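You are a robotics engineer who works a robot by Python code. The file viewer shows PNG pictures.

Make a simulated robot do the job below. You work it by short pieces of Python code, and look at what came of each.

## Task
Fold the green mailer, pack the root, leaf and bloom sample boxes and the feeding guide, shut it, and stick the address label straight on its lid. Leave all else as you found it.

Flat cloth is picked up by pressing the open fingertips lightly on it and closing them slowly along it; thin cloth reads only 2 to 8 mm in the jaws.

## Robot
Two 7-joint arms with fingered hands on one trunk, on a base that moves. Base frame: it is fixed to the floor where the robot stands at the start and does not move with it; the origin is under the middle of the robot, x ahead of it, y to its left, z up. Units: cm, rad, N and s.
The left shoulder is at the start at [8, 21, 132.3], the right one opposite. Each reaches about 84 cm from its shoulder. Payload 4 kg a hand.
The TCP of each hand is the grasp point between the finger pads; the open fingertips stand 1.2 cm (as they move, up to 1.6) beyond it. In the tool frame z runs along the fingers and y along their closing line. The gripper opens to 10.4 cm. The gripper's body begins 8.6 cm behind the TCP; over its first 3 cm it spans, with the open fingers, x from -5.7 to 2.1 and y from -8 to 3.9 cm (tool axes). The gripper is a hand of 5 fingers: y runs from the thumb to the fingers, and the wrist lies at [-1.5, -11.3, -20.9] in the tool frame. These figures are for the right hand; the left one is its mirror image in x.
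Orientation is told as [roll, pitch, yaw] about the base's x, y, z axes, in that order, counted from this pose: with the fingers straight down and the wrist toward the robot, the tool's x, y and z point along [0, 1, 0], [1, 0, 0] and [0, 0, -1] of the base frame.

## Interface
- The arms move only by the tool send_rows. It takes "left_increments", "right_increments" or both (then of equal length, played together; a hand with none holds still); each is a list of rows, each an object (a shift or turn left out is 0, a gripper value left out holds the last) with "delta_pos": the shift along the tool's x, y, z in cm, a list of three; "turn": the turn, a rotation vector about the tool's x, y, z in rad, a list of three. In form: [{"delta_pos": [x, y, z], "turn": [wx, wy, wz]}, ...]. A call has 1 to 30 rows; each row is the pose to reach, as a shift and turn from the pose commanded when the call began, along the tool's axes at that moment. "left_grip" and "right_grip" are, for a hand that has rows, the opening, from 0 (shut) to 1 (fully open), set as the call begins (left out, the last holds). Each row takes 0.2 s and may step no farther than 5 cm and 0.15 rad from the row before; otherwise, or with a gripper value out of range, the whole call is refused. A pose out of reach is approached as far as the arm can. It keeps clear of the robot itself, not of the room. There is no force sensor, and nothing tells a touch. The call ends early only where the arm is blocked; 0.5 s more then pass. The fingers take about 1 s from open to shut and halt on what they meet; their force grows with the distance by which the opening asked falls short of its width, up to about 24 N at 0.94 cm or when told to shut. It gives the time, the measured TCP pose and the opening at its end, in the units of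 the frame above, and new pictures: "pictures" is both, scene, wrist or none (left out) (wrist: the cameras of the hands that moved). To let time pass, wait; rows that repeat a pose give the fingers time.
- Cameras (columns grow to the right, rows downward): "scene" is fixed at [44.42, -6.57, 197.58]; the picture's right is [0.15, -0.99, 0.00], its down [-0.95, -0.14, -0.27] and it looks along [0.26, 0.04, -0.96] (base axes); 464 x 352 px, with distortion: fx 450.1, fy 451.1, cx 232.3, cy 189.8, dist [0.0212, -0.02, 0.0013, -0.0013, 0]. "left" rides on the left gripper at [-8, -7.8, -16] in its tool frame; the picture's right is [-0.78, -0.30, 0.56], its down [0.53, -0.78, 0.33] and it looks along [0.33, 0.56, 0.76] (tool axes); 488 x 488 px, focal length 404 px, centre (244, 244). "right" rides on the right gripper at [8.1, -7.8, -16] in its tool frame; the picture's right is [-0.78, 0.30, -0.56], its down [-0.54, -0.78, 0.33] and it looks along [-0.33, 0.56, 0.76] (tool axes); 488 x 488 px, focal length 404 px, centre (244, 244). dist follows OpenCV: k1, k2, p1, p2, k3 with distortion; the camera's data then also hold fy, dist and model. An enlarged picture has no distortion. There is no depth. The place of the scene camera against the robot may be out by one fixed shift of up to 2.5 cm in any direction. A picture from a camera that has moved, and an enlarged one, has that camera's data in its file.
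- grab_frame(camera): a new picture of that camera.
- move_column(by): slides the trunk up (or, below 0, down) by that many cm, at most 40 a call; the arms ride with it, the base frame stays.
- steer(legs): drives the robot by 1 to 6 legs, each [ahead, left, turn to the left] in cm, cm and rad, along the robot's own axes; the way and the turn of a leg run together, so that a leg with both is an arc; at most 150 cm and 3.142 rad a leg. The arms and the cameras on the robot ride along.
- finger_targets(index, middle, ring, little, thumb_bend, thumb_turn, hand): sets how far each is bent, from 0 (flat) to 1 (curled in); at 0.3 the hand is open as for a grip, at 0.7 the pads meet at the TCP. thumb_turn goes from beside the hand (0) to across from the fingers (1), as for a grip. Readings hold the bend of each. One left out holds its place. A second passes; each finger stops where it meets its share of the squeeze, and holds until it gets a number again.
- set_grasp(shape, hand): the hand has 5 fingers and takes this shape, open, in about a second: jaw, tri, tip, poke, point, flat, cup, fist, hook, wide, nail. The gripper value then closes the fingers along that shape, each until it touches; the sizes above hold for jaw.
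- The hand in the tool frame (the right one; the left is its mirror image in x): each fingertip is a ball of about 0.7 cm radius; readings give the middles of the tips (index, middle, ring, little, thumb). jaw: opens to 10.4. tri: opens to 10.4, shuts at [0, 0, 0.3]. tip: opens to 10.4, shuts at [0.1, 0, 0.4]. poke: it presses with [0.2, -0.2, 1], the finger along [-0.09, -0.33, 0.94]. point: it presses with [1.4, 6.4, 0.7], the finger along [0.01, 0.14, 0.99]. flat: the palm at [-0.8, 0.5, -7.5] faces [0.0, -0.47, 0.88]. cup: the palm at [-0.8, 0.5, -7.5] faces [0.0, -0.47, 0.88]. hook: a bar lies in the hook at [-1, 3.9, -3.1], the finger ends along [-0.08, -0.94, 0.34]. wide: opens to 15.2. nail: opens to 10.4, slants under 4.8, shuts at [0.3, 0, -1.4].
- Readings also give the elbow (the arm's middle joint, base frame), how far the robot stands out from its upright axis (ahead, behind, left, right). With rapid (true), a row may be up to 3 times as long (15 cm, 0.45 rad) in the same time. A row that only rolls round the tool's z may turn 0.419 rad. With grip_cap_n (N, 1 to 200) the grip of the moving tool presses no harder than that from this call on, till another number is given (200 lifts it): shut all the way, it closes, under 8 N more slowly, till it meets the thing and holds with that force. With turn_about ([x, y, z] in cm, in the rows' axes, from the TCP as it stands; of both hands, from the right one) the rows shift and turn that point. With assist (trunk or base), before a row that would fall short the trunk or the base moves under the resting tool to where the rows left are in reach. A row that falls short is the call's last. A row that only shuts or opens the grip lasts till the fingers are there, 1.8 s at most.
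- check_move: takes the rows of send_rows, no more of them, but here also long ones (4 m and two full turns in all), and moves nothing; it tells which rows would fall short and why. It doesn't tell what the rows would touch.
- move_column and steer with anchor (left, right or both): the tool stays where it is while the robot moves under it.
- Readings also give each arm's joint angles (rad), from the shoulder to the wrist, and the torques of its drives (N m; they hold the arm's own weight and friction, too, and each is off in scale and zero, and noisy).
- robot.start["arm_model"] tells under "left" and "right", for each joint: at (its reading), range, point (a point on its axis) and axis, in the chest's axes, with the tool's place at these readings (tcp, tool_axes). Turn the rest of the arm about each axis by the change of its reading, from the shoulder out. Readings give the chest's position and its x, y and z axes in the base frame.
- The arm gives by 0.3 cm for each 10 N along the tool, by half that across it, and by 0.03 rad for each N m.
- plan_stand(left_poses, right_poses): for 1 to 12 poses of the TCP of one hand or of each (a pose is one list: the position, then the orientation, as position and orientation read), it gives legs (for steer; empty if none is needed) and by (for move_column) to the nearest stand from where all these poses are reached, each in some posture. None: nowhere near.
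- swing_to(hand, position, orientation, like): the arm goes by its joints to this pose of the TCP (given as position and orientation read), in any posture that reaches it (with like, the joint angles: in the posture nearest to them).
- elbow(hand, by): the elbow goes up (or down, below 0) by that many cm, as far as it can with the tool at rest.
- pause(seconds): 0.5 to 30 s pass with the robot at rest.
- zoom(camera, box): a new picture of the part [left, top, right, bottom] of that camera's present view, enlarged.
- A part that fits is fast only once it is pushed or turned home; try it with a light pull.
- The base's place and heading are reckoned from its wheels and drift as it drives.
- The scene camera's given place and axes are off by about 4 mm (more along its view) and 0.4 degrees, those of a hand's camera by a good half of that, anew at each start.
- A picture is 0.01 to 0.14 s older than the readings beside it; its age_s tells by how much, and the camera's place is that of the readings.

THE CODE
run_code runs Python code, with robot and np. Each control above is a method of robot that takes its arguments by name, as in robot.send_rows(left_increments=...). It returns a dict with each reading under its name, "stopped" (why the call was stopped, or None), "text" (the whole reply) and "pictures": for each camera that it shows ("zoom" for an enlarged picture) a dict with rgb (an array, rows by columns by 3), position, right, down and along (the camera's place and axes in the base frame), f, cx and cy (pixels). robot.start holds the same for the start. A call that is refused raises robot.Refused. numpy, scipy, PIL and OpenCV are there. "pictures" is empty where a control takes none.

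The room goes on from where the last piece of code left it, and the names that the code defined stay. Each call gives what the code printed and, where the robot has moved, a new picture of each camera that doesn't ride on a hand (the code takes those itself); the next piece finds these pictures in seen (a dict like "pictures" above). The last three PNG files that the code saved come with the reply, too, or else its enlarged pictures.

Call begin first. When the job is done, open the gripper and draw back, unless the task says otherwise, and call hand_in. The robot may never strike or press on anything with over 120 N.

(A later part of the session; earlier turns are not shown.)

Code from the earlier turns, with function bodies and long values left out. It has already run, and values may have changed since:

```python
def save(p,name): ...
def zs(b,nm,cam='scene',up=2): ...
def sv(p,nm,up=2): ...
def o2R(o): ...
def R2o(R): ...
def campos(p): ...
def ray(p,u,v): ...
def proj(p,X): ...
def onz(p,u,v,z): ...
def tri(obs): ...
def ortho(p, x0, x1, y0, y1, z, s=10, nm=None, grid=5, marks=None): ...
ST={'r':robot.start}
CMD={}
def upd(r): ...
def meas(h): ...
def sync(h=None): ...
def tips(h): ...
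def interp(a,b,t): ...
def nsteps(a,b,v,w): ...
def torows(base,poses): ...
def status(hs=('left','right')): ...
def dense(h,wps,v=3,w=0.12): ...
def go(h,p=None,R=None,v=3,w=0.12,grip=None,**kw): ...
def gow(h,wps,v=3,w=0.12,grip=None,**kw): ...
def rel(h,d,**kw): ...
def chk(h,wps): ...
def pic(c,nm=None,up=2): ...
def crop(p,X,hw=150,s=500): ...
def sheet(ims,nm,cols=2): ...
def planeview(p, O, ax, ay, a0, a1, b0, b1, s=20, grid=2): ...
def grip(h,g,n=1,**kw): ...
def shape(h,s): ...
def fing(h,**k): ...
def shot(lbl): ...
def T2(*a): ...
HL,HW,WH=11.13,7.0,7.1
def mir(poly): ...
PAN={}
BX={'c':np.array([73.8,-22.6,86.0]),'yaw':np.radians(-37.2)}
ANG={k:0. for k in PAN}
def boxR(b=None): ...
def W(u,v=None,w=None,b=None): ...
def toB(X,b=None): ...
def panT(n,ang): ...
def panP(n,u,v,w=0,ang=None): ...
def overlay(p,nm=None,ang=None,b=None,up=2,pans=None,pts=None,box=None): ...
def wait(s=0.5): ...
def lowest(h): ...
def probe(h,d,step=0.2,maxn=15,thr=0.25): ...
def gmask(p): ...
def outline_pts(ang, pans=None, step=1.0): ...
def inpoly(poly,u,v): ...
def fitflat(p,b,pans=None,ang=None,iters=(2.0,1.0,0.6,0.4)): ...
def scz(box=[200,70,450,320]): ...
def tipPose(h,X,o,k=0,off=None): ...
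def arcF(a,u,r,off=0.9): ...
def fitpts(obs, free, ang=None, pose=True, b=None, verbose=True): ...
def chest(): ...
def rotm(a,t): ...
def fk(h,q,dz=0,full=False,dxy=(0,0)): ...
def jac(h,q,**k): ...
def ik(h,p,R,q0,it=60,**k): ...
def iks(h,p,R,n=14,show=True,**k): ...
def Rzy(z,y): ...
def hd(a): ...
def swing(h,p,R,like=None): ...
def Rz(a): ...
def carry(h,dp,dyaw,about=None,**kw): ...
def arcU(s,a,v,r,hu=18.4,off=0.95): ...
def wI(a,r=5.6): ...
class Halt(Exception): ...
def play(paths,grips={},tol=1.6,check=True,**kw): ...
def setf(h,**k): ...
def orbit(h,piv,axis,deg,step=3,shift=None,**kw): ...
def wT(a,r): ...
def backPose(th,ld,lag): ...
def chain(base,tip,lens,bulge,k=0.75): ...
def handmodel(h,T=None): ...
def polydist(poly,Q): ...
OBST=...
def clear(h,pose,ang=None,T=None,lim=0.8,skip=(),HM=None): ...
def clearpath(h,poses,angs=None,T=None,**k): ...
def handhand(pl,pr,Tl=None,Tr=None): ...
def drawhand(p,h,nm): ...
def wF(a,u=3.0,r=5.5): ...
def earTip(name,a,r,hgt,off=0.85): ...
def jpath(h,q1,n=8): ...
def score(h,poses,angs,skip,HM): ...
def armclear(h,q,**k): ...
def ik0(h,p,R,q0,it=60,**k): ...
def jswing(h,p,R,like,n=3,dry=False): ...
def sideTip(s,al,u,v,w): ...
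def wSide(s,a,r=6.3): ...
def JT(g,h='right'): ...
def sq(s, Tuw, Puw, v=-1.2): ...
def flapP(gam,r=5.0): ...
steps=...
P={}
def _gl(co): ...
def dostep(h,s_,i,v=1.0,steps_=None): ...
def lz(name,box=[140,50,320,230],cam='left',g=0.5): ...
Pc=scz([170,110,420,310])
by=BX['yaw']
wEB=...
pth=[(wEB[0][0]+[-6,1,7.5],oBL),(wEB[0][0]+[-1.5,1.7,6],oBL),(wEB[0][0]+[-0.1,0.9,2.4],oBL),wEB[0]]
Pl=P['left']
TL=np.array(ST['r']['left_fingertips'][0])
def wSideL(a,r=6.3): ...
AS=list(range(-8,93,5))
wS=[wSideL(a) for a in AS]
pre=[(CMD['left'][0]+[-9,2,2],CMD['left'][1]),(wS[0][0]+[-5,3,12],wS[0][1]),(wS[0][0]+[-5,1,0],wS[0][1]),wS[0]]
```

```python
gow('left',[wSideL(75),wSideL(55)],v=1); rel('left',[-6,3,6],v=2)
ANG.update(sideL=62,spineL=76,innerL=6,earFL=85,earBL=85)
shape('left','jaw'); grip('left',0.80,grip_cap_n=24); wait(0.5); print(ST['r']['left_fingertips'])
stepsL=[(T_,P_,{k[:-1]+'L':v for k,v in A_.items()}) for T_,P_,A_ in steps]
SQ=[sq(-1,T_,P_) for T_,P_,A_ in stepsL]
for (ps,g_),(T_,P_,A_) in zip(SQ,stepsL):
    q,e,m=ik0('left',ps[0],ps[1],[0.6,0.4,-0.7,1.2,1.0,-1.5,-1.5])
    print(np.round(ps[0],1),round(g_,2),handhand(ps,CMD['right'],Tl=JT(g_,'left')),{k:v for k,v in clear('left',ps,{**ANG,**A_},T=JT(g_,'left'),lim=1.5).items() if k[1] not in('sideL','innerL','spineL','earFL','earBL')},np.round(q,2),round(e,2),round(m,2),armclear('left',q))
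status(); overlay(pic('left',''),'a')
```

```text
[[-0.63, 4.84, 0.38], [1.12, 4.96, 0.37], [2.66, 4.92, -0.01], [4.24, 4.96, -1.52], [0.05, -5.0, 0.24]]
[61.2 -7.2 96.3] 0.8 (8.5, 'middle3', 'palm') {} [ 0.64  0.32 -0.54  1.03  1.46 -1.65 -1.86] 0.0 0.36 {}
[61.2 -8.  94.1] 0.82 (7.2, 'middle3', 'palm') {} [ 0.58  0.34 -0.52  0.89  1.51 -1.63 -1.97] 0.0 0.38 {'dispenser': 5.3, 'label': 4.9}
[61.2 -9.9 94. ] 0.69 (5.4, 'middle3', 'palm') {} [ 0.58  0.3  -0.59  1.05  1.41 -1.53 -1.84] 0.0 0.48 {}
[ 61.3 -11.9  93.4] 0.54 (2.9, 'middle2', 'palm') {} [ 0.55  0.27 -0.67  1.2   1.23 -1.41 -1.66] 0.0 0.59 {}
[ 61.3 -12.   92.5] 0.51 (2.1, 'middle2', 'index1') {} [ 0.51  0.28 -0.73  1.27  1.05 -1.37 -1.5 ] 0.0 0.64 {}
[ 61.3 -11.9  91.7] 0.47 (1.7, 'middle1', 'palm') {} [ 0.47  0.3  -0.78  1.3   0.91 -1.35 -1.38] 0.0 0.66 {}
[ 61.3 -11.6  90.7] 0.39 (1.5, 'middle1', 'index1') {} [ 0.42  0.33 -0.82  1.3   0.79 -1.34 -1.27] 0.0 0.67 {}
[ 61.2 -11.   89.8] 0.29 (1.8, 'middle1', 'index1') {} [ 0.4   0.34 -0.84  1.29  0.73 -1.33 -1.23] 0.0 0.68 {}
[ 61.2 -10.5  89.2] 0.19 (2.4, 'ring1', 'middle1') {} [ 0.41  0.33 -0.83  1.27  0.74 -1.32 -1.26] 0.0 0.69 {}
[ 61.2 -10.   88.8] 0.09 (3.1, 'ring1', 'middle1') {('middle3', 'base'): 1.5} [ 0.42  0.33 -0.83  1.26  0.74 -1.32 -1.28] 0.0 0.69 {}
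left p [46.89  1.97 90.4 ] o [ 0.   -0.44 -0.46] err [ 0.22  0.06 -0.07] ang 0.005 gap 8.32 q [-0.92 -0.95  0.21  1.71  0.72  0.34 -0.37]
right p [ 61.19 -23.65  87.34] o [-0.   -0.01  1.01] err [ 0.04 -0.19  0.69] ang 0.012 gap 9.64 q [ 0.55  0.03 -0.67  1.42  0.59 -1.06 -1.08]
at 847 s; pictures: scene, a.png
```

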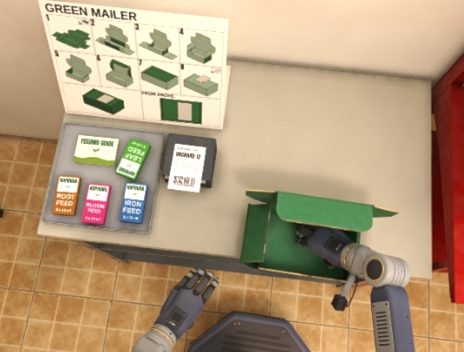

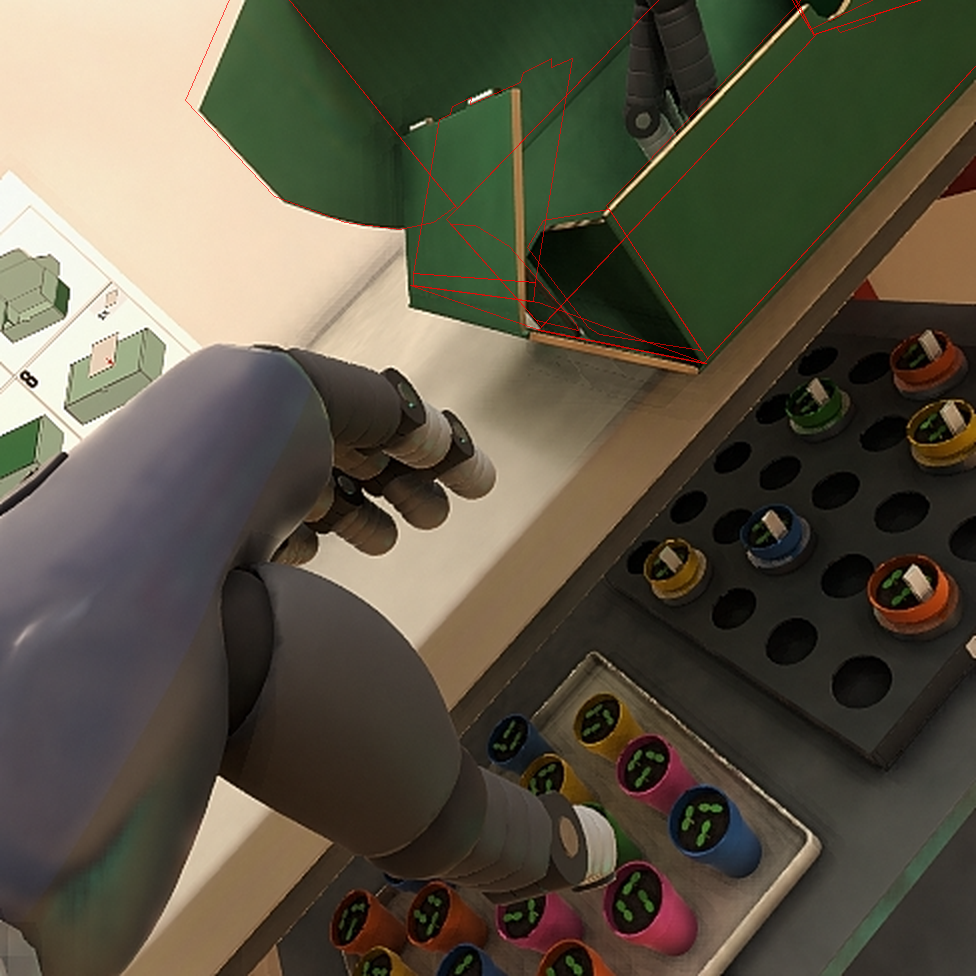

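```python
Pa=P['left']
a3,b3=fitpts([(Pa,529,335,'sideL',-18.3,-7.2),(Pa,410,305,'sideL',-18.3,7.2),(Pa,519,90,'innerL',-25.8,-6.5),(Pa,699,369,'sideL',-11.13,-7.2),(Pa,607,213,'front',-10.9,-14.1),(Pa,200,110,'dustL',-16.3,25.4),(Pa,803,7,'front',-1.05,-14.1)],['sideL','innerL','front','lid'])
print(toB(W(panP('innerL',-25.8,0,0,a3),b=b3)),toB(W(panP('sideL',-18.3,0,0,a3),b=b3)))
go('left',[42,6,100],None,v=3); status(['left'])
Rq=SQ[0][0][1]
jswing('left',[46,0,104],o2R([0,-0.4,-1.2]),[0.8,0.4,-0.9,1.7,1.0,-1.5,-1.2],dry=True)
```

```text
{'sideL': np.float64(53.9), 'innerL': np.float64(3.1), 'front': np.float64(86.0), 'lid': np.float64(-8.4)} [ 62.17 -20.88  86.15] yaw -1.7 res [ -6   2  -1  -3   0  -1   3  -1  -9  -3  -6   3   3 -11]
[-10.22   0.02  11.3 ] [-15.31   0.21   5.8 ]
left p [ 42.11   5.9  100.23] o [-0.   -0.45 -0.45] err [ 0.11 -0.1   0.23] ang 0.010 gap 8.32 q [-0.22 -1.16  0.42  2.03 -1.08  0.6   1.19]
target q [ 0.95 -0.32 -0.12  2.03  1.02 -2.01 -1.67] err 1.70 margin 0.00 elbow [ 20.98  -3.91 112.38]
  left clear: ok
  arm [{}, {}, {}, {}, {}] minz 91.1
  hands (19.1, 'index3', 'cam')
at 849 s; pictures: scene
```

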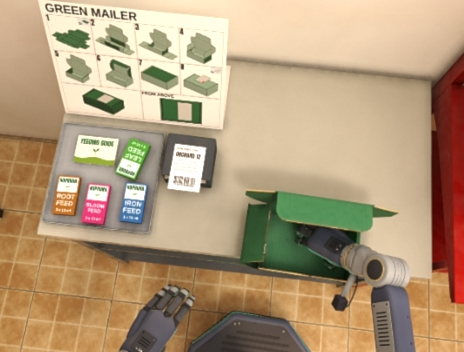

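```python
for p_,o_,lk in (([47,3,103],[0,0,-1.0],[1.2,0.7,-1.8,2.0,0.7,-1.1,-0.3]),([47,3,103],[0,-0.2,-1.0],[1.3,0.6,-1.7,2.0,0.7,-1.2,-0.6])):
    jswing('left',p_,o2R(o_),lk,dry=True)
    q,e,m=ik0('left',np.array(p_,float),o2R(o_),lk); print(np.round([fk('left',x)[0] for x in jpath('left',q,8)]))
```

```text
target q [ 1.87  1.13 -2.25  2.21  1.14 -0.8  -0.58] err 0.10 margin 0.00 elbow [ 18.31  31.05 128.55]
  left clear: ok
  arm [{}, {}, {}, {}, {}] minz 103.0
  hands (20.8, 'index3', 'palm')
[[ 54.   0. 108.]
 [ 64.  -0. 118.]
 [ 70.  -0. 128.]
 [ 72.  -2. 135.]
 [ 72.  -6. 136.]
 [ 70.  -8. 128.]
 [ 62.  -4. 114.]
 [ 47.   3. 103.]]
target q [ 1.87  1.29 -2.39  2.13  1.66 -0.45 -1.08] err 0.71 margin 0.00 elbow [ 18.01  32.64 133.45]
  left clear: ok
  arm [{}, {}, {}, {}, {}] minz 103.0
  hands (20.5, 'index3', 'palm')
[[ 55.  -0. 109.]
 [ 64.  -1. 120.]
 [ 70.  -2. 132.]
 [ 71.  -4. 139.]
 [ 71.  -9. 139.]
 [ 69. -10. 129.]
 [ 62.  -5. 114.]
 [ 47.   3. 103.]]
at 849 s; pictures: none, as the robot has not moved
```

```python
for p_,o_,lk in (([53,-2,103],[0,-0.3,-1.4],[0.9,0.4,-0.9,1.6,1.0,-1.5,-1.3]),([53,-3,102],[0,-0.5,-1.5],[0.9,0.4,-0.9,1.5,1.2,-1.5,-1.5]),([53,-3,102],[0,-0.5,-1.5],[1.1,0.7,-1.3,1.5,1.4,-1.3,-1.5])):
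    jswing('left',p_,o2R(o_),lk,dry=True)
    q,e,m=ik0('left',np.array(p_,float),o2R(o_),lk); print(np.round([fk('left',x)[0] for x in jpath('left',q,6)]).tolist())
```

```text
target q [ 1.09 -0.03 -0.67  1.84  0.97 -1.91 -1.51] err 0.00 margin 0.09 elbow [ 25.48   3.35 110.36]
  left clear: ok
  arm [{}, {}, {}, {}, {}] minz 91.3
  hands (14.0, 'index3', 'palm')
[[48.0, 12.0, 99.0], [50.0, 14.0, 95.0], [51.0, 9.0, 91.0], [54.0, 3.0, 92.0], [55.0, -2.0, 97.0], [53.0, -2.0, 103.0]]
target q [ 1.13  0.01 -0.69  1.65  1.16 -1.94 -1.64] err 0.00 margin 0.07 elbow [ 26.13   4.54 110.28]
  left clear: index3-innerL 0.2@7, middle3-spineL 0.5@7, middle3-innerL 0.5@7, middle3-table 0.7@5, index3-spineL 0.7@7, middle3-sideL 0.7@7, ring3-table 0.8@5, index3-table 1.0@5, index3-sideL 1.3@7, ring3-sideL 1.3@7, ring3-spineL 1.3@7, index2-innerL 1.4@7, middle2-innerL 1.4@7, ring3-innerL 1.5@7, middle2-table 1.6@5, middle2-spineL 1.6@7, ring2-table 1.9@5, little3-table 2.0@5, index2-spineL 2.0@7, index3-earFL 2.0@7, middle2-sideL 2.0@7, index2-table 2.1@5, ring2-spineL 2.2@7, ring2-innerL 2.2@7, index2-sideL 2.3@6, ring2-sideL 2.3@7, index1-sideL 2.9@6, index1-spineL 2.9@6, middle3-earFL 2.9@7, index2-earFL 3.0@7
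  arm [{}, {}, {}, {}, {}] minz 87.9
  hands (12.1, 'index3', 'index1')
[[48.0, 12.0, 98.0], [49.0, 13.0, 92.0], [50.0, 7.0, 88.0], [53.0, 0.0, 90.0], [55.0, -4.0, 95.0], [53.0, -3.0, 102.0]]
target q [ 1.74  0.55 -1.81  1.65  1.68 -1.41 -1.56] err 0.00 margin 0.13 elbow [ 23.21  20.51 114.93]
  left clear: index3-tuck 0.3@7, index3-lid 0.4@7, thumb3-dustL 0.7@5, middle2-tuck 0.7@8, index3-dustL 1.0@7, middle3-tuck 1.0@8, index2-tuck 1.4@7, ring2-tuck 1.4@8, ring3-tuck 1.4@8, index2-lid 1.5@7, middle3-lid 1.5@7, middle1-tuck 1.5@8, middle3-dustL 1.8@7, thumb2-dustL 1.9@5, index2-dustL 2.0@7, ring1-tuck 2.5@8, little3-tuck 2.5@8, little3-dustL 2.5@8, middle2-lid 2.6@7, index1-tuck 2.6@8, ring3-lid 2.9@7, middle2-dustL 3.0@7, ring3-dustL 3.0@7, little2-tuck 3.0@8
  arm [{}, {}, {}, {}, {}] minz 101.2
  hands (13.1, 'index3', 'palm')
[[53.0, 4.0, 101.0], [62.0, 2.0, 102.0], [70.0, -3.0, 105.0], [72.0, -7.0, 107.0], [66.0, -7.0, 105.0], [53.0, -3.0, 102.0]]
at 849 s; pictures: none, as the robot has not moved
```

```python
for p_,o_,lk in (([53,8,108],[0,-0.1,-1.2],[1.0,0.4,-1.0,1.9,0.8,-1.6,-1.0]),([53,10,106],[0,-0.1,-1.2],[1.0,0.6,-1.2,1.8,0.9,-1.4,-1.0]),([53,10,106],[0,0.0,-1.0],[0.9,0.5,-1.1,1.9,0.7,-1.4,-0.7])):
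    jswing('left',p_,o2R(o_),lk,dry=True)
    q,e,m=ik0('left',np.array(p_,float),o2R(o_),lk); print(np.round([fk('left',x)[0] for x in jpath('left',q,6)]).tolist())
```

```text
target q [ 1.38  0.21 -0.82  1.97  1.02 -2.01 -1.25] err 0.49 margin 0.00 elbow [ 27.28  10.11 110.67]
  left clear: ok
  arm [{}, {}, {}, {}, {}] minz 97.1
  hands (22.7, 'cam', 'cam')
[[50.0, 11.0, 101.0], [54.0, 14.0, 98.0], [57.0, 12.0, 97.0], [60.0, 8.0, 100.0], [60.0, 6.0, 105.0], [53.0, 8.0, 108.0]]
target q [ 1.61  0.26 -1.05  1.89  1.07 -1.95 -1.32] err 0.00 margin 0.06 elbow [ 25.77  11.82 111.08]
  left clear: ok
  arm [{}, {}, {}, {}, {}] minz 97.1
  hands (21.6, 'cam', 'cam')
[[50.0, 11.0, 100.0], [55.0, 13.0, 98.0], [59.0, 11.0, 97.0], [63.0, 8.0, 100.0], [61.0, 8.0, 104.0], [53.0, 10.0, 106.0]]
target q [ 1.4   0.12 -0.79  2.01  0.8  -1.97 -1.23] err 0.00 margin 0.04 elbow [ 26.72   7.3  110.34]
  left clear: ok
  arm [{}, {}, {}, {}, {}] minz 96.7
  hands (22.8, 'cam', 'cam')
[[50.0, 12.0, 101.0], [52.0, 15.0, 98.0], [55.0, 14.0, 97.0], [58.0, 11.0, 98.0], [58.0, 9.0, 102.0], [53.0, 10.0, 106.0]]
at 849 s; pictures: none, as the robot has not moved
```

```python
jswing('left',[54,-1,104],o2R([0,-0.3,-1.4]),[1.0,0.3,-1.0,1.7,1.0,-1.6,-1.4],n=4)
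status(); print(ST['r']['left_elbow'])
ANG.update(sideL=56,spineL=76,innerL=4)
stepsL=[((17.7,6.6),(10.8,13.6),dict()),((16.2,4.6),(10.2,12.7),dict(sideL=56)),((14.0,5.0),(8.0,11.6),dict(sideL=70)),((12.9,5.4),(6.6,9.9),dict(sideL=81))]+[(T_,P_,{k[:-1]+'L':v for k,v in A_.items()}) for T_,P_,A_ in steps[3:]]
SQ=[sq(-1,T_,P_) for T_,P_,A_ in stepsL]
for (ps,g_),(T_,P_,A_) in list(zip(SQ,stepsL))[:5]:
    print(np.round(ps[0],1),np.round(R2o(ps[1]),2),round(g_,2),clear('left',ps,{**ANG,**A_},T=JT(g_,'left'),lim=1.2))
pth=[(SQ[0][0][0]+[-7,1.5,4],SQ[0][0][1]),(SQ[0][0][0]+[0,1.0,1.5],SQ[0][0][1]),SQ[0][0]]
clearpath('left',dense('left',pth,0.7),lim=2); print(chk('left',pth+[s_[0] for s_ in SQ[1:]]))
```

```text
target q [ 1.22  0.05 -0.82  1.82  1.03 -1.91 -1.45] err 0.00 margin 0.10 elbow [ 26.39   5.52 110.27]
  left clear: ok
  arm [{}, {}, {}, {}, {}] minz 92.3
  hands (14.6, 'index3', 'palm')
left p [ 54.11  -1.09 104.05] o [ 0.  -0.3 -1.4] err [ 0.11 -0.09  0.05] ang 0.002 gap 8.32 q [ 0.98  0.03 -0.56  1.83  1.02 -1.93 -1.47]
right p [ 61.21 -23.66  87.34] o [-0.   -0.01  1.01] err [ 0.06 -0.2   0.69] ang 0.009 gap 9.64 q [ 0.55  0.03 -0.67  1.42  0.59 -1.06 -1.08]
[26.92, 5.01, 109.85]
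[61.2 -6.4 96.5] [-0.   -0.79 -1.56] 0.81 {}
[61.2 -7.4 95. ] [ 0.   -0.93 -1.56] 0.84 {('thumb3', 'sideL'): 0.8, ('thumb3', 'spineL'): 0.9, ('index3', 'innerL'): 0.7, ('middle3', 'innerL'): 0.7, ('ring3', 'innerL'): 1.1}
[61.2 -9.6 94.7] [ 0.   -0.83 -1.56] 0.72 {('thumb3', 'sideL'): 0.1, ('thumb3', 'spineL'): 1.0, ('index3', 'innerL'): 0.5, ('middle3', 'innerL'): 0.5, ('ring3', 'innerL'): 0.9}
[ 61.2 -10.9  94.1] [ 0.   -0.62 -1.56] 0.61 {('thumb3', 'earFL'): 0.6, ('thumb3', 'sideL'): 0.0, ('thumb3', 'spineL'): 1.0, ('index3', 'innerL'): -0.1, ('middle3', 'innerL'): -0.1, ('ring3', 'innerL'): 0.3}
[ 61.3 -11.9  93.4] [ 0.   -0.4  -1.56] 0.54 {('thumb3', 'earFL'): -0.2, ('thumb3', 'sideL'): 0.1, ('thumb3', 'spineL'): 1.1, ('index2', 'innerL'): 0.6, ('index3', 'innerL'): -0.7, ('middle2', 'innerL'): 0.5, ('middle3', 'innerL'): -0.8, ('ring2', 'innerL'): 0.9, ('ring3', 'innerL'): -0.4, ('little3', 'innerL'): 0.9}
  left clear: index3-innerL 1.7@21, middle3-innerL 1.8@21, thumb3-sideL 1.9@21, thumb3-spineL 1.9@21
every row is in reach
left fingertips at the last pose, as now bent (base frame): [[60.7, -14.8, 87.8], [62.4, -14.8, 87.8], [64.0, -14.9, 88.2], [65.6, -15.1, 89.7], [61.2, -5.0, 89.2]]
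at 854 s; pictures: scene
```

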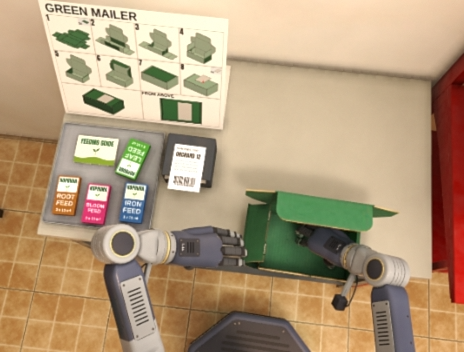

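```python
OBST['tray']=([60,17.5,86],[87,46,89.5])
for (ps,g_) in SQ[:3]: print(clear('left',ps,T=JT(g_,'left'),lim=4,skip=tuple(PAN)))
gow('left',pth[:1],v=2); gow('left',pth[1:],v=1); status(['left'])
for i in (1,2): dostep('left',-1,i,v=0.6,steps_=stepsL)
a=pic('left','l0')
for i in (3,4): dostep('left',-1,i,v=0.5,steps_=stepsL)
a=pic('right','r0'); b=pic('left','l1')
```

```text
{}
{('wrist', 'label'): 3.3, ('wrist', 'tray'): 4.0}
{}
left p [61.21 -6.23 96.55] o [-0.01 -0.8  -1.56] err [0.   0.13 0.05] ang 0.004 gap 8.32 q [ 0.69  0.35 -0.58  0.92  1.58 -1.7  -1.94]
left p [61.14 -7.33 95.11] o [-0.01 -0.94 -1.56] err [-0.07  0.05  0.1 ] ang 0.006 gap 8.64 q [ 0.58  0.41 -0.55  0.67  1.72 -1.74 -2.11]
right p [ 61.15 -23.46  87.36] o [-0.   -0.01  1.01] err [-0.    0.    0.71] ang 0.009 gap 9.63 q [ 0.55  0.03 -0.67  1.42  0.59 -1.06 -1.08]
[[-10.14  -1.87  12.87]
 [-10.27  -0.2   12.7 ]
 [-10.5    1.6   13.07]
 [-11.69   3.09  14.05]
 [-16.4   -1.28   4.58]]
left p [61.36 -9.38 94.9 ] o [ 0.   -0.82 -1.56] err [0.13 0.22 0.21] ang 0.008 gap 7.78 q [ 0.61  0.36 -0.62  0.83  1.66 -1.62 -2.01]
right p [ 61.14 -23.45  87.36] o [-0.01 -0.01  1.01] err [-0.01  0.01  0.71] ang 0.010 gap 9.63 q [ 0.55  0.03 -0.67  1.42  0.59 -1.06 -1.08]
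[[ -8.24  -1.71  11.64]
 [ -8.17  -0.17  11.7 ]
 [ -8.46   1.63  12.04]
 [ -9.63   3.15  12.53]
 [-14.42  -1.18   5.07]]
left p [ 61.27 -10.48  94.36] o [ 0.01 -0.61 -1.57] err [0.03 0.43 0.28] ang 0.016 gap 7.27 q [ 0.64  0.29 -0.67  1.07  1.44 -1.5  -1.83]
right p [ 61.13 -23.45  87.36] o [-0.01 -0.01  1.01] err [-0.02  0.01  0.71] ang 0.011 gap 9.63 q [ 0.55  0.03 -0.67  1.42  0.59 -1.06 -1.08]
[[ -6.72  -1.79  10.29]
 [ -6.65  -0.12  10.39]
 [ -6.76   1.6   10.73]
 [ -7.75   3.03  11.53]
 [-13.88  -1.15   5.41]]
left p [ 61.11 -11.47  93.73] o [ 0.   -0.38 -1.56] err [-0.14  0.41  0.3 ] ang 0.016 gap 7.18 q [ 0.61  0.27 -0.73  1.24  1.22 -1.41 -1.63]
right p [ 61.14 -23.45  87.36] o [-0.01 -0.01  1.01] err [-0.01  0.01  0.71] ang 0.011 gap 9.63 q [ 0.55  0.03 -0.67  1.42  0.59 -1.06 -1.08]
[[ -5.35  -1.94   8.79]
 [ -5.27  -0.27   8.86]
 [ -5.34   1.5    9.18]
 [ -6.11   2.89  10.21]
 [-13.43  -1.34   5.63]]
at 863 s; pictures: scene, l0.png, r0.png, l1.png
```

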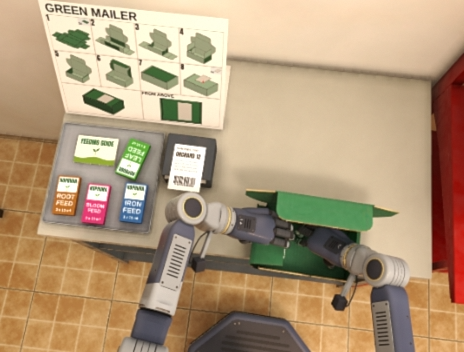

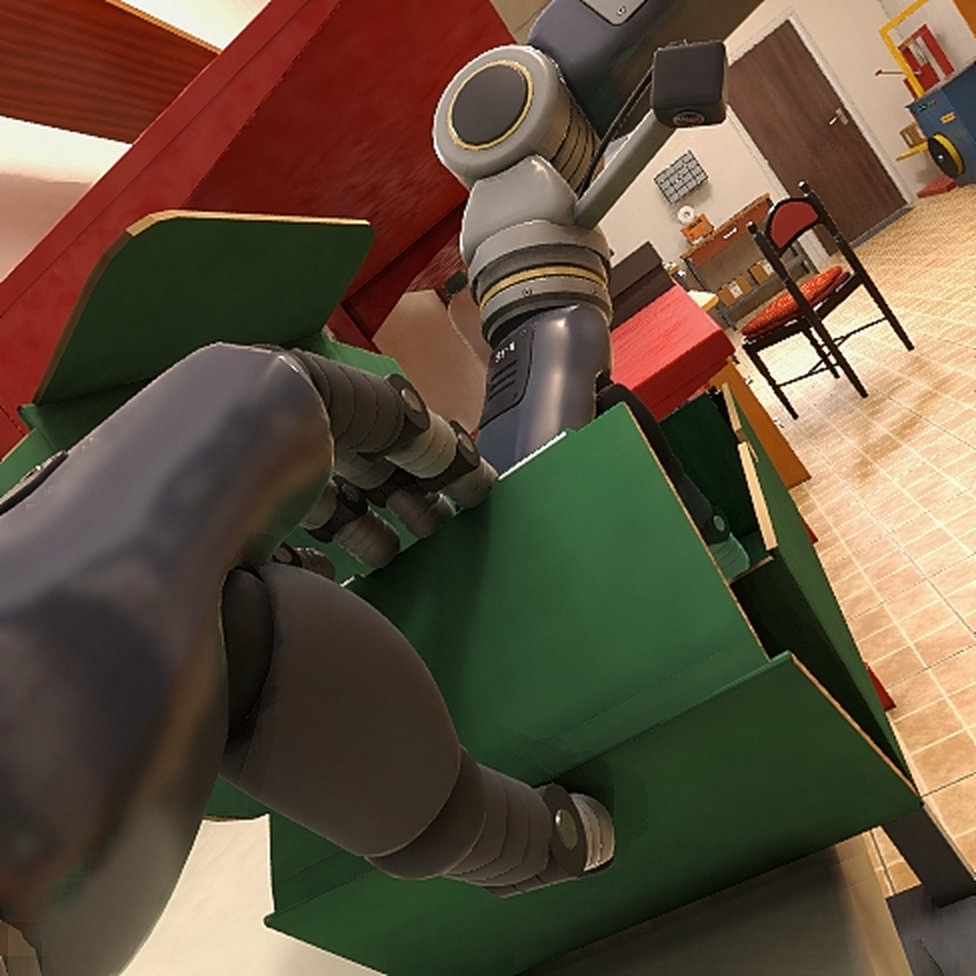

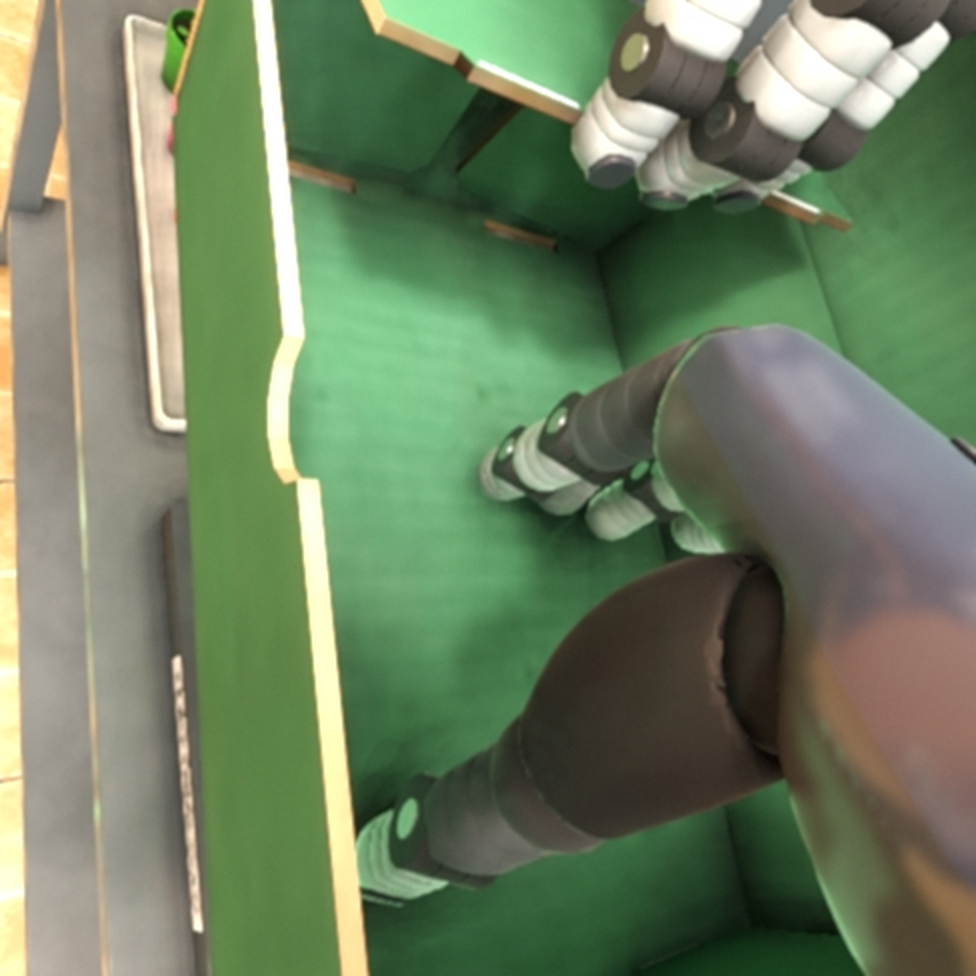

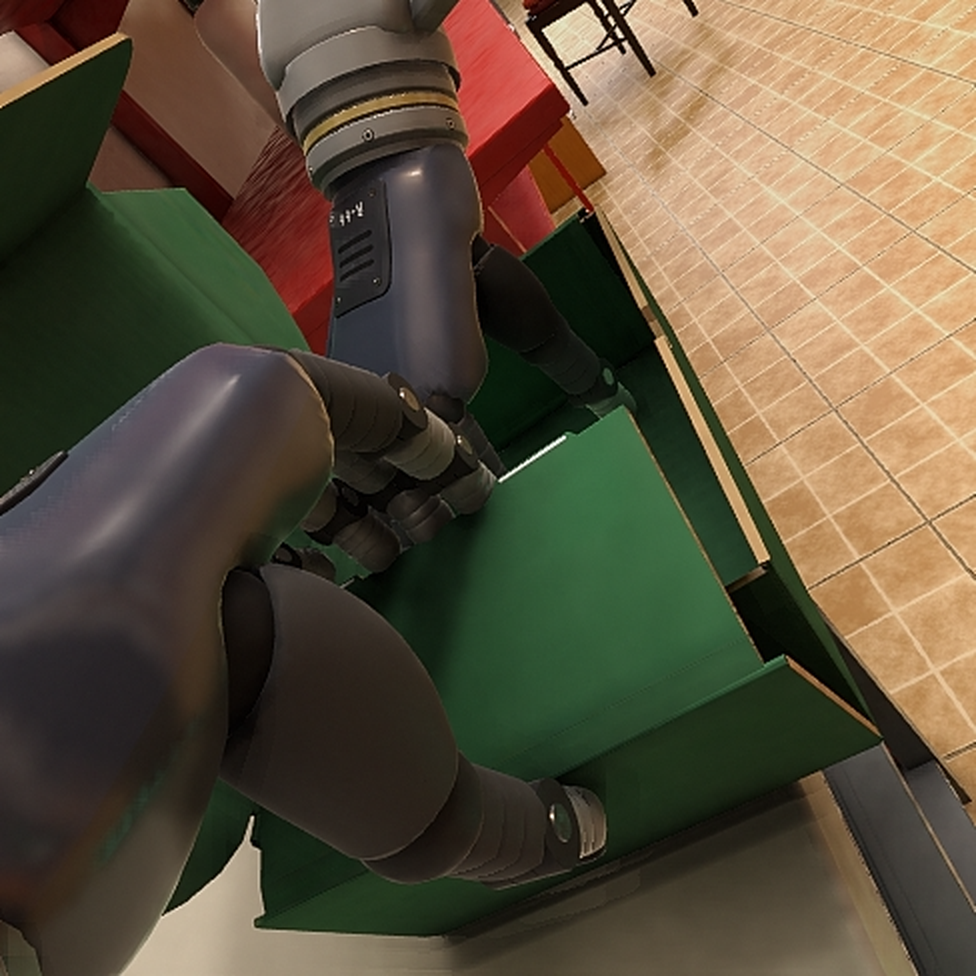

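```python
fix=[((13.5,5.5),(4.9,9.8),{}),((13.3,5.5),(5.3,11.2),{}),((12.0,5.5),(5.6,10.8),{})]
for i in range(3): dostep('left',-1,i,v=0.5,steps_=fix)
a=pic('right','r0'); b=pic('left','l1')
```

```text
left p [ 61.33 -11.52  94.13] o [ 0.   -0.47 -1.56] err [ 0.08 -0.02  0.02] ang 0.004 gap 7.98 q [ 0.62  0.27 -0.71  1.19  1.3  -1.45 -1.7 ]
right p [ 61.16 -23.47  87.37] o [-0.   -0.01  1.01] err [ 0.01 -0.01  0.72] ang 0.009 gap 9.63 q [ 0.55  0.03 -0.67  1.42  0.59 -1.06 -1.08]
[[ -5.    -1.68   9.74]
 [ -4.93  -0.05   9.76]
 [ -5.09   1.68  10.25]
 [ -6.     3.14  11.09]
 [-13.61  -1.12   5.46]]
left p [ 61.28 -11.35  94.81] o [-0.01 -0.62 -1.56] err [0.03 0.01 0.02] ang 0.005 gap 8.41 q [ 0.62  0.28 -0.66  1.09  1.45 -1.5  -1.81]
right p [ 61.16 -23.46  87.36] o [-0.   -0.01  1.01] err [0.01 0.   0.71] ang 0.009 gap 9.63 q [ 0.55  0.03 -0.67  1.42  0.59 -1.06 -1.08]
[[ -5.2   -1.71  11.17]
 [ -5.32  -0.03  11.19]
 [ -5.47   1.58  11.53]
 [ -6.29   3.05  12.71]
 [-13.43  -1.2    5.41]]
left p [ 61.14 -11.8   94.54] o [ 0.   -0.69 -1.56] err [-0.11  0.04 -0.03] ang 0.001 gap 7.58 q [ 0.59  0.29 -0.64  1.01  1.53 -1.51 -1.89]
right p [ 61.16 -23.46  87.36] o [-0.   -0.01  1.01] err [0.01 0.   0.71] ang 0.010 gap 9.63 q [ 0.55  0.03 -0.67  1.42  0.59 -1.06 -1.08]
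[[ -5.59  -1.94  10.78]
 [ -5.45  -0.21  10.84]
 [ -6.02   1.57  10.98]
 [ -6.6    2.86  12.07]
 [-12.49  -1.37   5.16]]
at 867 s; pictures: scene, r0.png, l1.png
```

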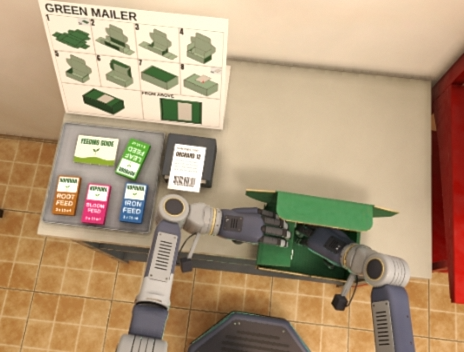

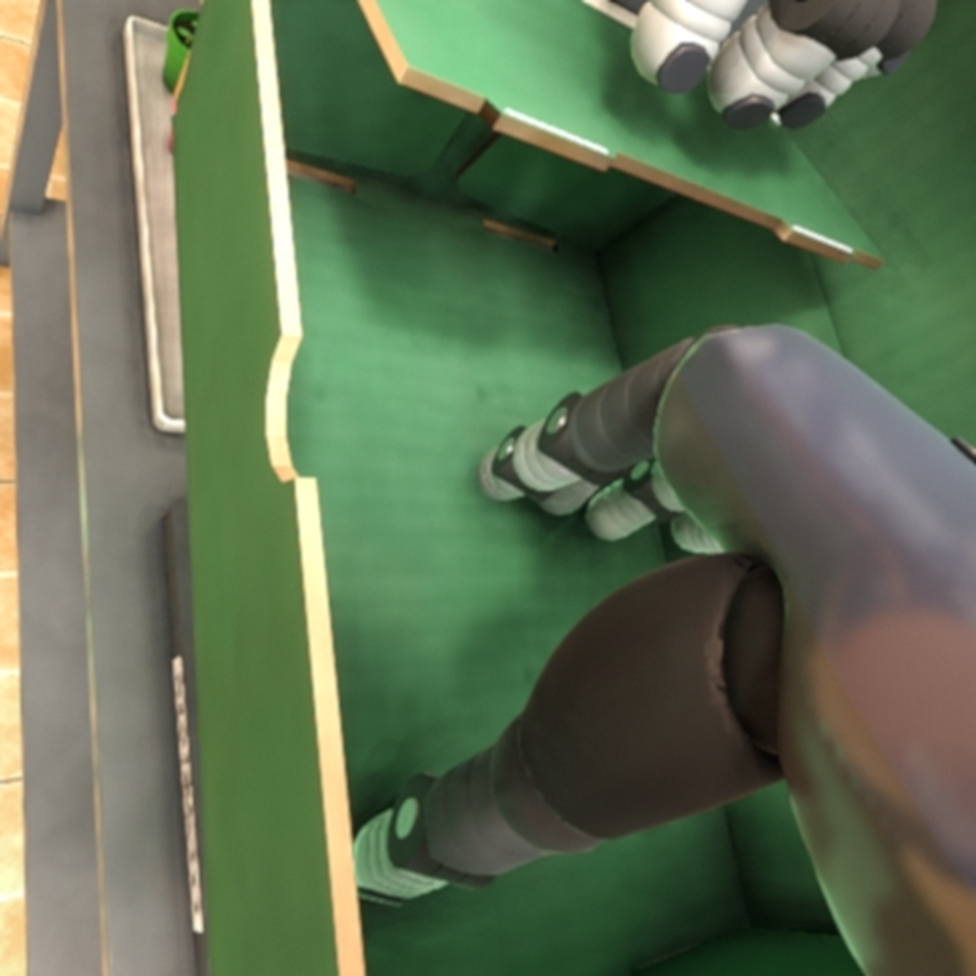

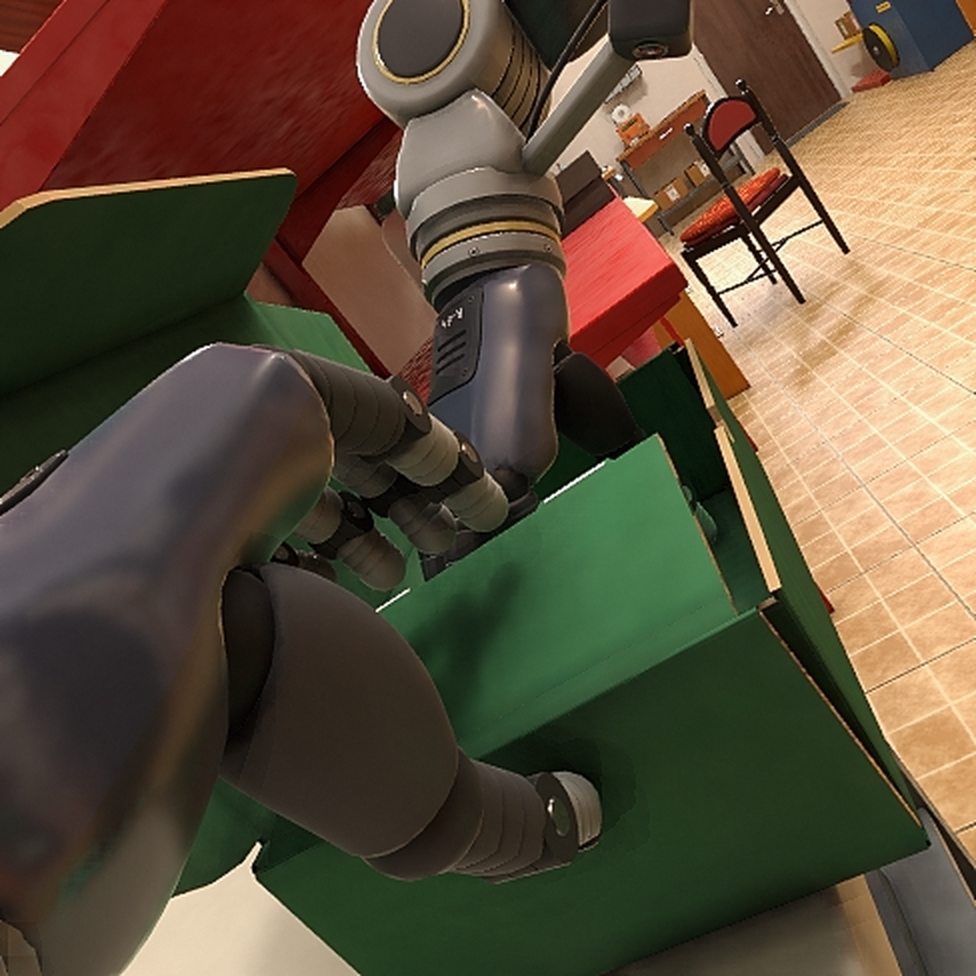

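```python
fix=[((11.95,5.5),flapP(-3,4.4),{}),((11.95,5.3),flapP(15,4.6),{}),((11.95,5.0),flapP(30,4.8),{}),((11.95,4.4),flapP(48,4.9),{})]
for i in range(2): dostep('left',-1,i,v=0.4,steps_=fix)
a=pic('right','r0')
for i in range(2,4): dostep('left',-1,i,v=0.4,steps_=fix)
a=pic('right','r1'); b=pic('left','l1')
```

```text
left p [ 61.38 -11.47  93.38] o [-0.   -0.45 -1.56] err [0.13 0.16 0.03] ang 0.003 gap 3.95 q [ 0.6   0.27 -0.7   1.17  1.29 -1.43 -1.71]
right p [ 61.16 -23.46  87.37] o [-0.   -0.01  1.01] err [0.01 0.   0.72] ang 0.010 gap 9.63 q [ 0.55  0.03 -0.67  1.42  0.59 -1.06 -1.08]
[[ -7.1   -1.6    7.89]
 [ -6.91   0.09   8.12]
 [ -7.46   1.66   8.18]
 [ -7.85   3.13   9.28]
 [-12.1   -1.11   5.53]]
left p [ 61.18 -11.89  92.65] o [ 0.   -0.25 -1.56] err [-0.07 -0.03  0.1 ] ang 0.007 gap 4.95 q [ 0.6   0.28 -0.81  1.28  1.1  -1.36 -1.53]
right p [ 61.16 -23.47  87.37] o [-0.   -0.01  1.01] err [ 0.01 -0.01  0.72] ang 0.009 gap 9.63 q [ 0.55  0.03 -0.67  1.42  0.59 -1.06 -1.08]
[[ -5.86  -1.92   6.91]
 [ -5.6   -0.19   6.94]
 [ -5.97   1.47   7.32]
 [ -5.9    3.     8.46]
 [-12.1   -1.22   5.35]]
left p [ 61.3  -11.75  92.05] o [ 0.   -0.09 -1.56] err [0.05 0.12 0.28] ang 0.006 gap 4.24 q [ 0.55  0.3  -0.85  1.32  0.95 -1.34 -1.38]
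right p [ 61.15 -23.46  87.36] o [-0.   -0.01  1.01] err [-0.    0.    0.71] ang 0.010 gap 9.63 q [ 0.55  0.03 -0.67  1.42  0.59 -1.06 -1.08]
[[ -6.24  -1.71   5.78]
 [ -6.06  -0.06   5.81]
 [ -6.64   1.59   6.16]
 [ -6.53   3.18   7.36]
 [-11.92  -1.19   5.39]]
left p [ 61.31 -11.52  90.95] o [ 0.01  0.05 -1.56] err [0.06 0.06 0.19] ang 0.010 gap 3.8 q [ 0.49  0.33 -0.9   1.33  0.81 -1.33 -1.26]
right p [ 61.15 -23.46  87.37] o [-0.   -0.01  1.01] err [-0.    0.    0.72] ang 0.010 gap 9.63 q [ 0.55  0.03 -0.67  1.42  0.59 -1.06 -1.08]
[[ -6.99  -1.7    4.34]
 [ -6.68   0.01   4.4 ]
 [ -7.13   1.49   4.75]
 [ -6.92   3.17   5.92]
 [-11.92  -1.08   4.69]]
at 873 s; pictures: scene, r0.png, r1.png, l1.png
```

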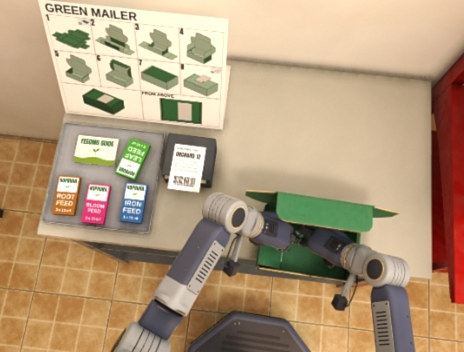

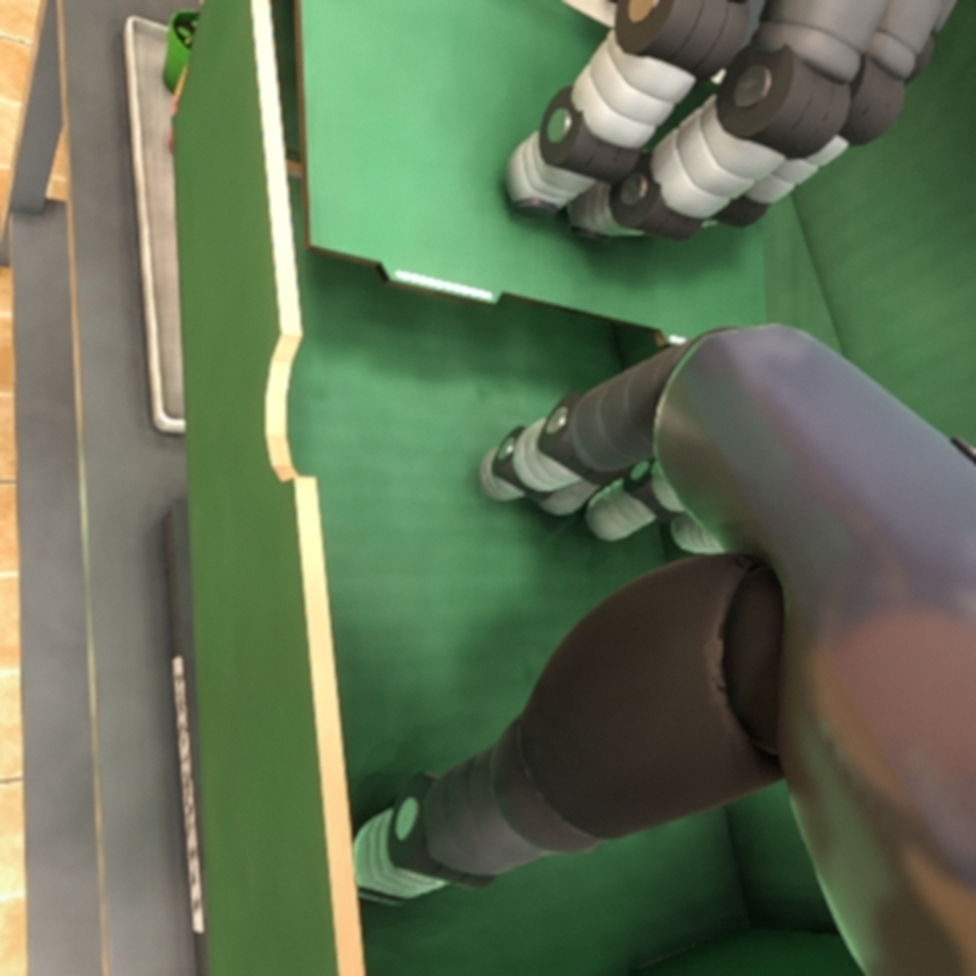

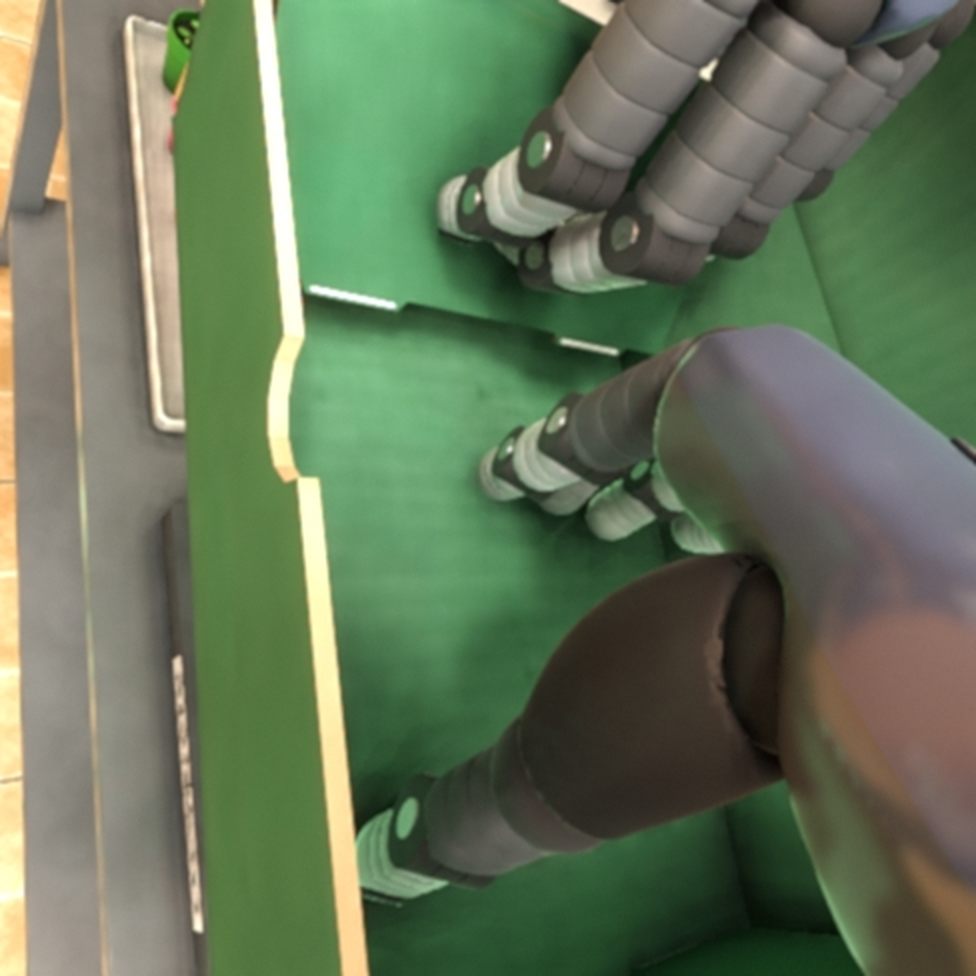

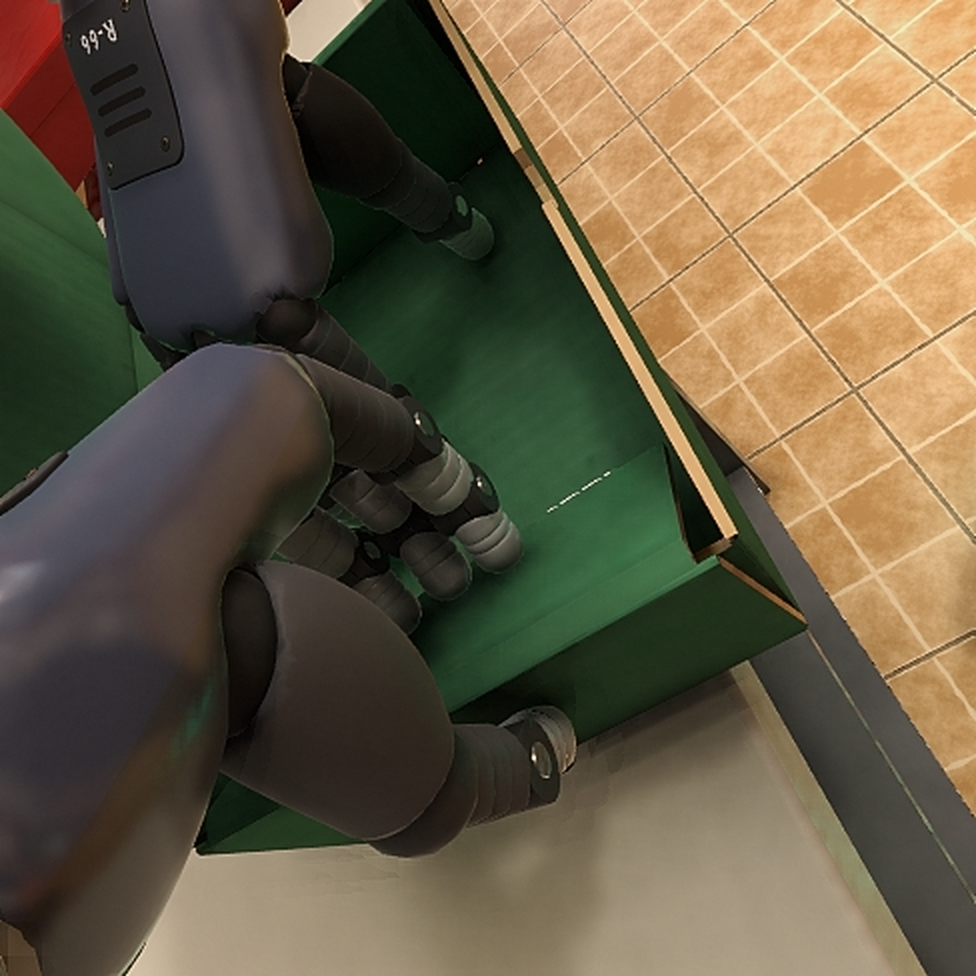

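```python
fix=[((11.95,3.7),flapP(65,4.9),{}),((11.95,3.3),(8.7,2.9),{}),((11.95,3.25),(9.7,2.95),{})]
for i in range(3): dostep('left',-1,i,v=0.4,steps_=fix)
lz('z0',[120,50,320,200],'right',0.8)
grip('left',0.0); status(['left']); print(np.round([toB(t) for t in tips('left')],2))
lz('z1',[120,50,320,200],'right',0.8)
```

```text
left p [ 61.3  -10.82  90.26] o [-0.    0.14 -1.56] err [0.05 0.26 0.35] ang 0.003 gap 2.86 q [ 0.46  0.35 -0.92  1.31  0.75 -1.33 -1.2 ]
right p [ 61.16 -23.45  87.37] o [-0.01 -0.01  1.01] err [0.01 0.01 0.72] ang 0.011 gap 9.62 q [ 0.55  0.03 -0.67  1.42  0.59 -1.06 -1.08]
[[ -8.4   -1.66   3.7 ]
 [ -8.18  -0.04   3.6 ]
 [ -8.35   1.6    3.89]
 [ -7.84   3.19   5.02]
 [-11.85  -1.24   4.2 ]]
left p [ 61.34 -10.63  90.1 ] o [ 0.01  0.12 -1.56] err [ 0.1  -0.05  0.5 ] ang 0.008 gap 2.2 q [ 0.48  0.34 -0.91  1.31  0.76 -1.33 -1.23]
right p [ 61.14 -23.48  87.37] o [-0.01 -0.01  1.01] err [-0.01 -0.02  0.72] ang 0.010 gap 9.68 q [ 0.54  0.03 -0.67  1.42  0.59 -1.06 -1.08]
[[ -8.68  -1.66   3.5 ]
 [ -8.59   0.01   3.49]
 [ -8.7    1.65   3.76]
 [ -8.45   3.17   4.99]
 [-11.83  -1.14   3.94]]
left p [ 61.29 -10.45  90.02] o [ 0.01  0.12 -1.57] err [ 0.05 -0.37  0.42] ang 0.015 gap 2.06 q [ 0.48  0.34 -0.91  1.32  0.76 -1.33 -1.24]
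right p [ 61.14 -23.51  87.37] o [-0.   -0.01  1.01] err [-0.01 -0.05  0.72] ang 0.010 gap 9.67 q [ 0.54  0.03 -0.67  1.42  0.59 -1.06 -1.08]
[[ -8.89  -1.56   3.41]
 [ -8.77  -0.04   3.41]
 [ -8.87   1.59   3.68]
 [ -8.71   3.01   4.89]
 [-11.83  -1.16   3.86]]
left p [ 61.29 -10.44  90.02] o [ 0.01  0.12 -1.57] err [ 0.05 -0.36  0.42] ang 0.016 gap 2.06 q [ 0.48  0.34 -0.91  1.32  0.76 -1.33 -1.24]
[[ -8.9   -1.56   3.41]
 [ -8.78  -0.04   3.41]
 [ -8.88   1.59   3.68]
 [ -8.78   2.98   4.91]
 [-11.84  -1.16   3.86]]
at 876 s; pictures: scene, z0.png, z1.png
```

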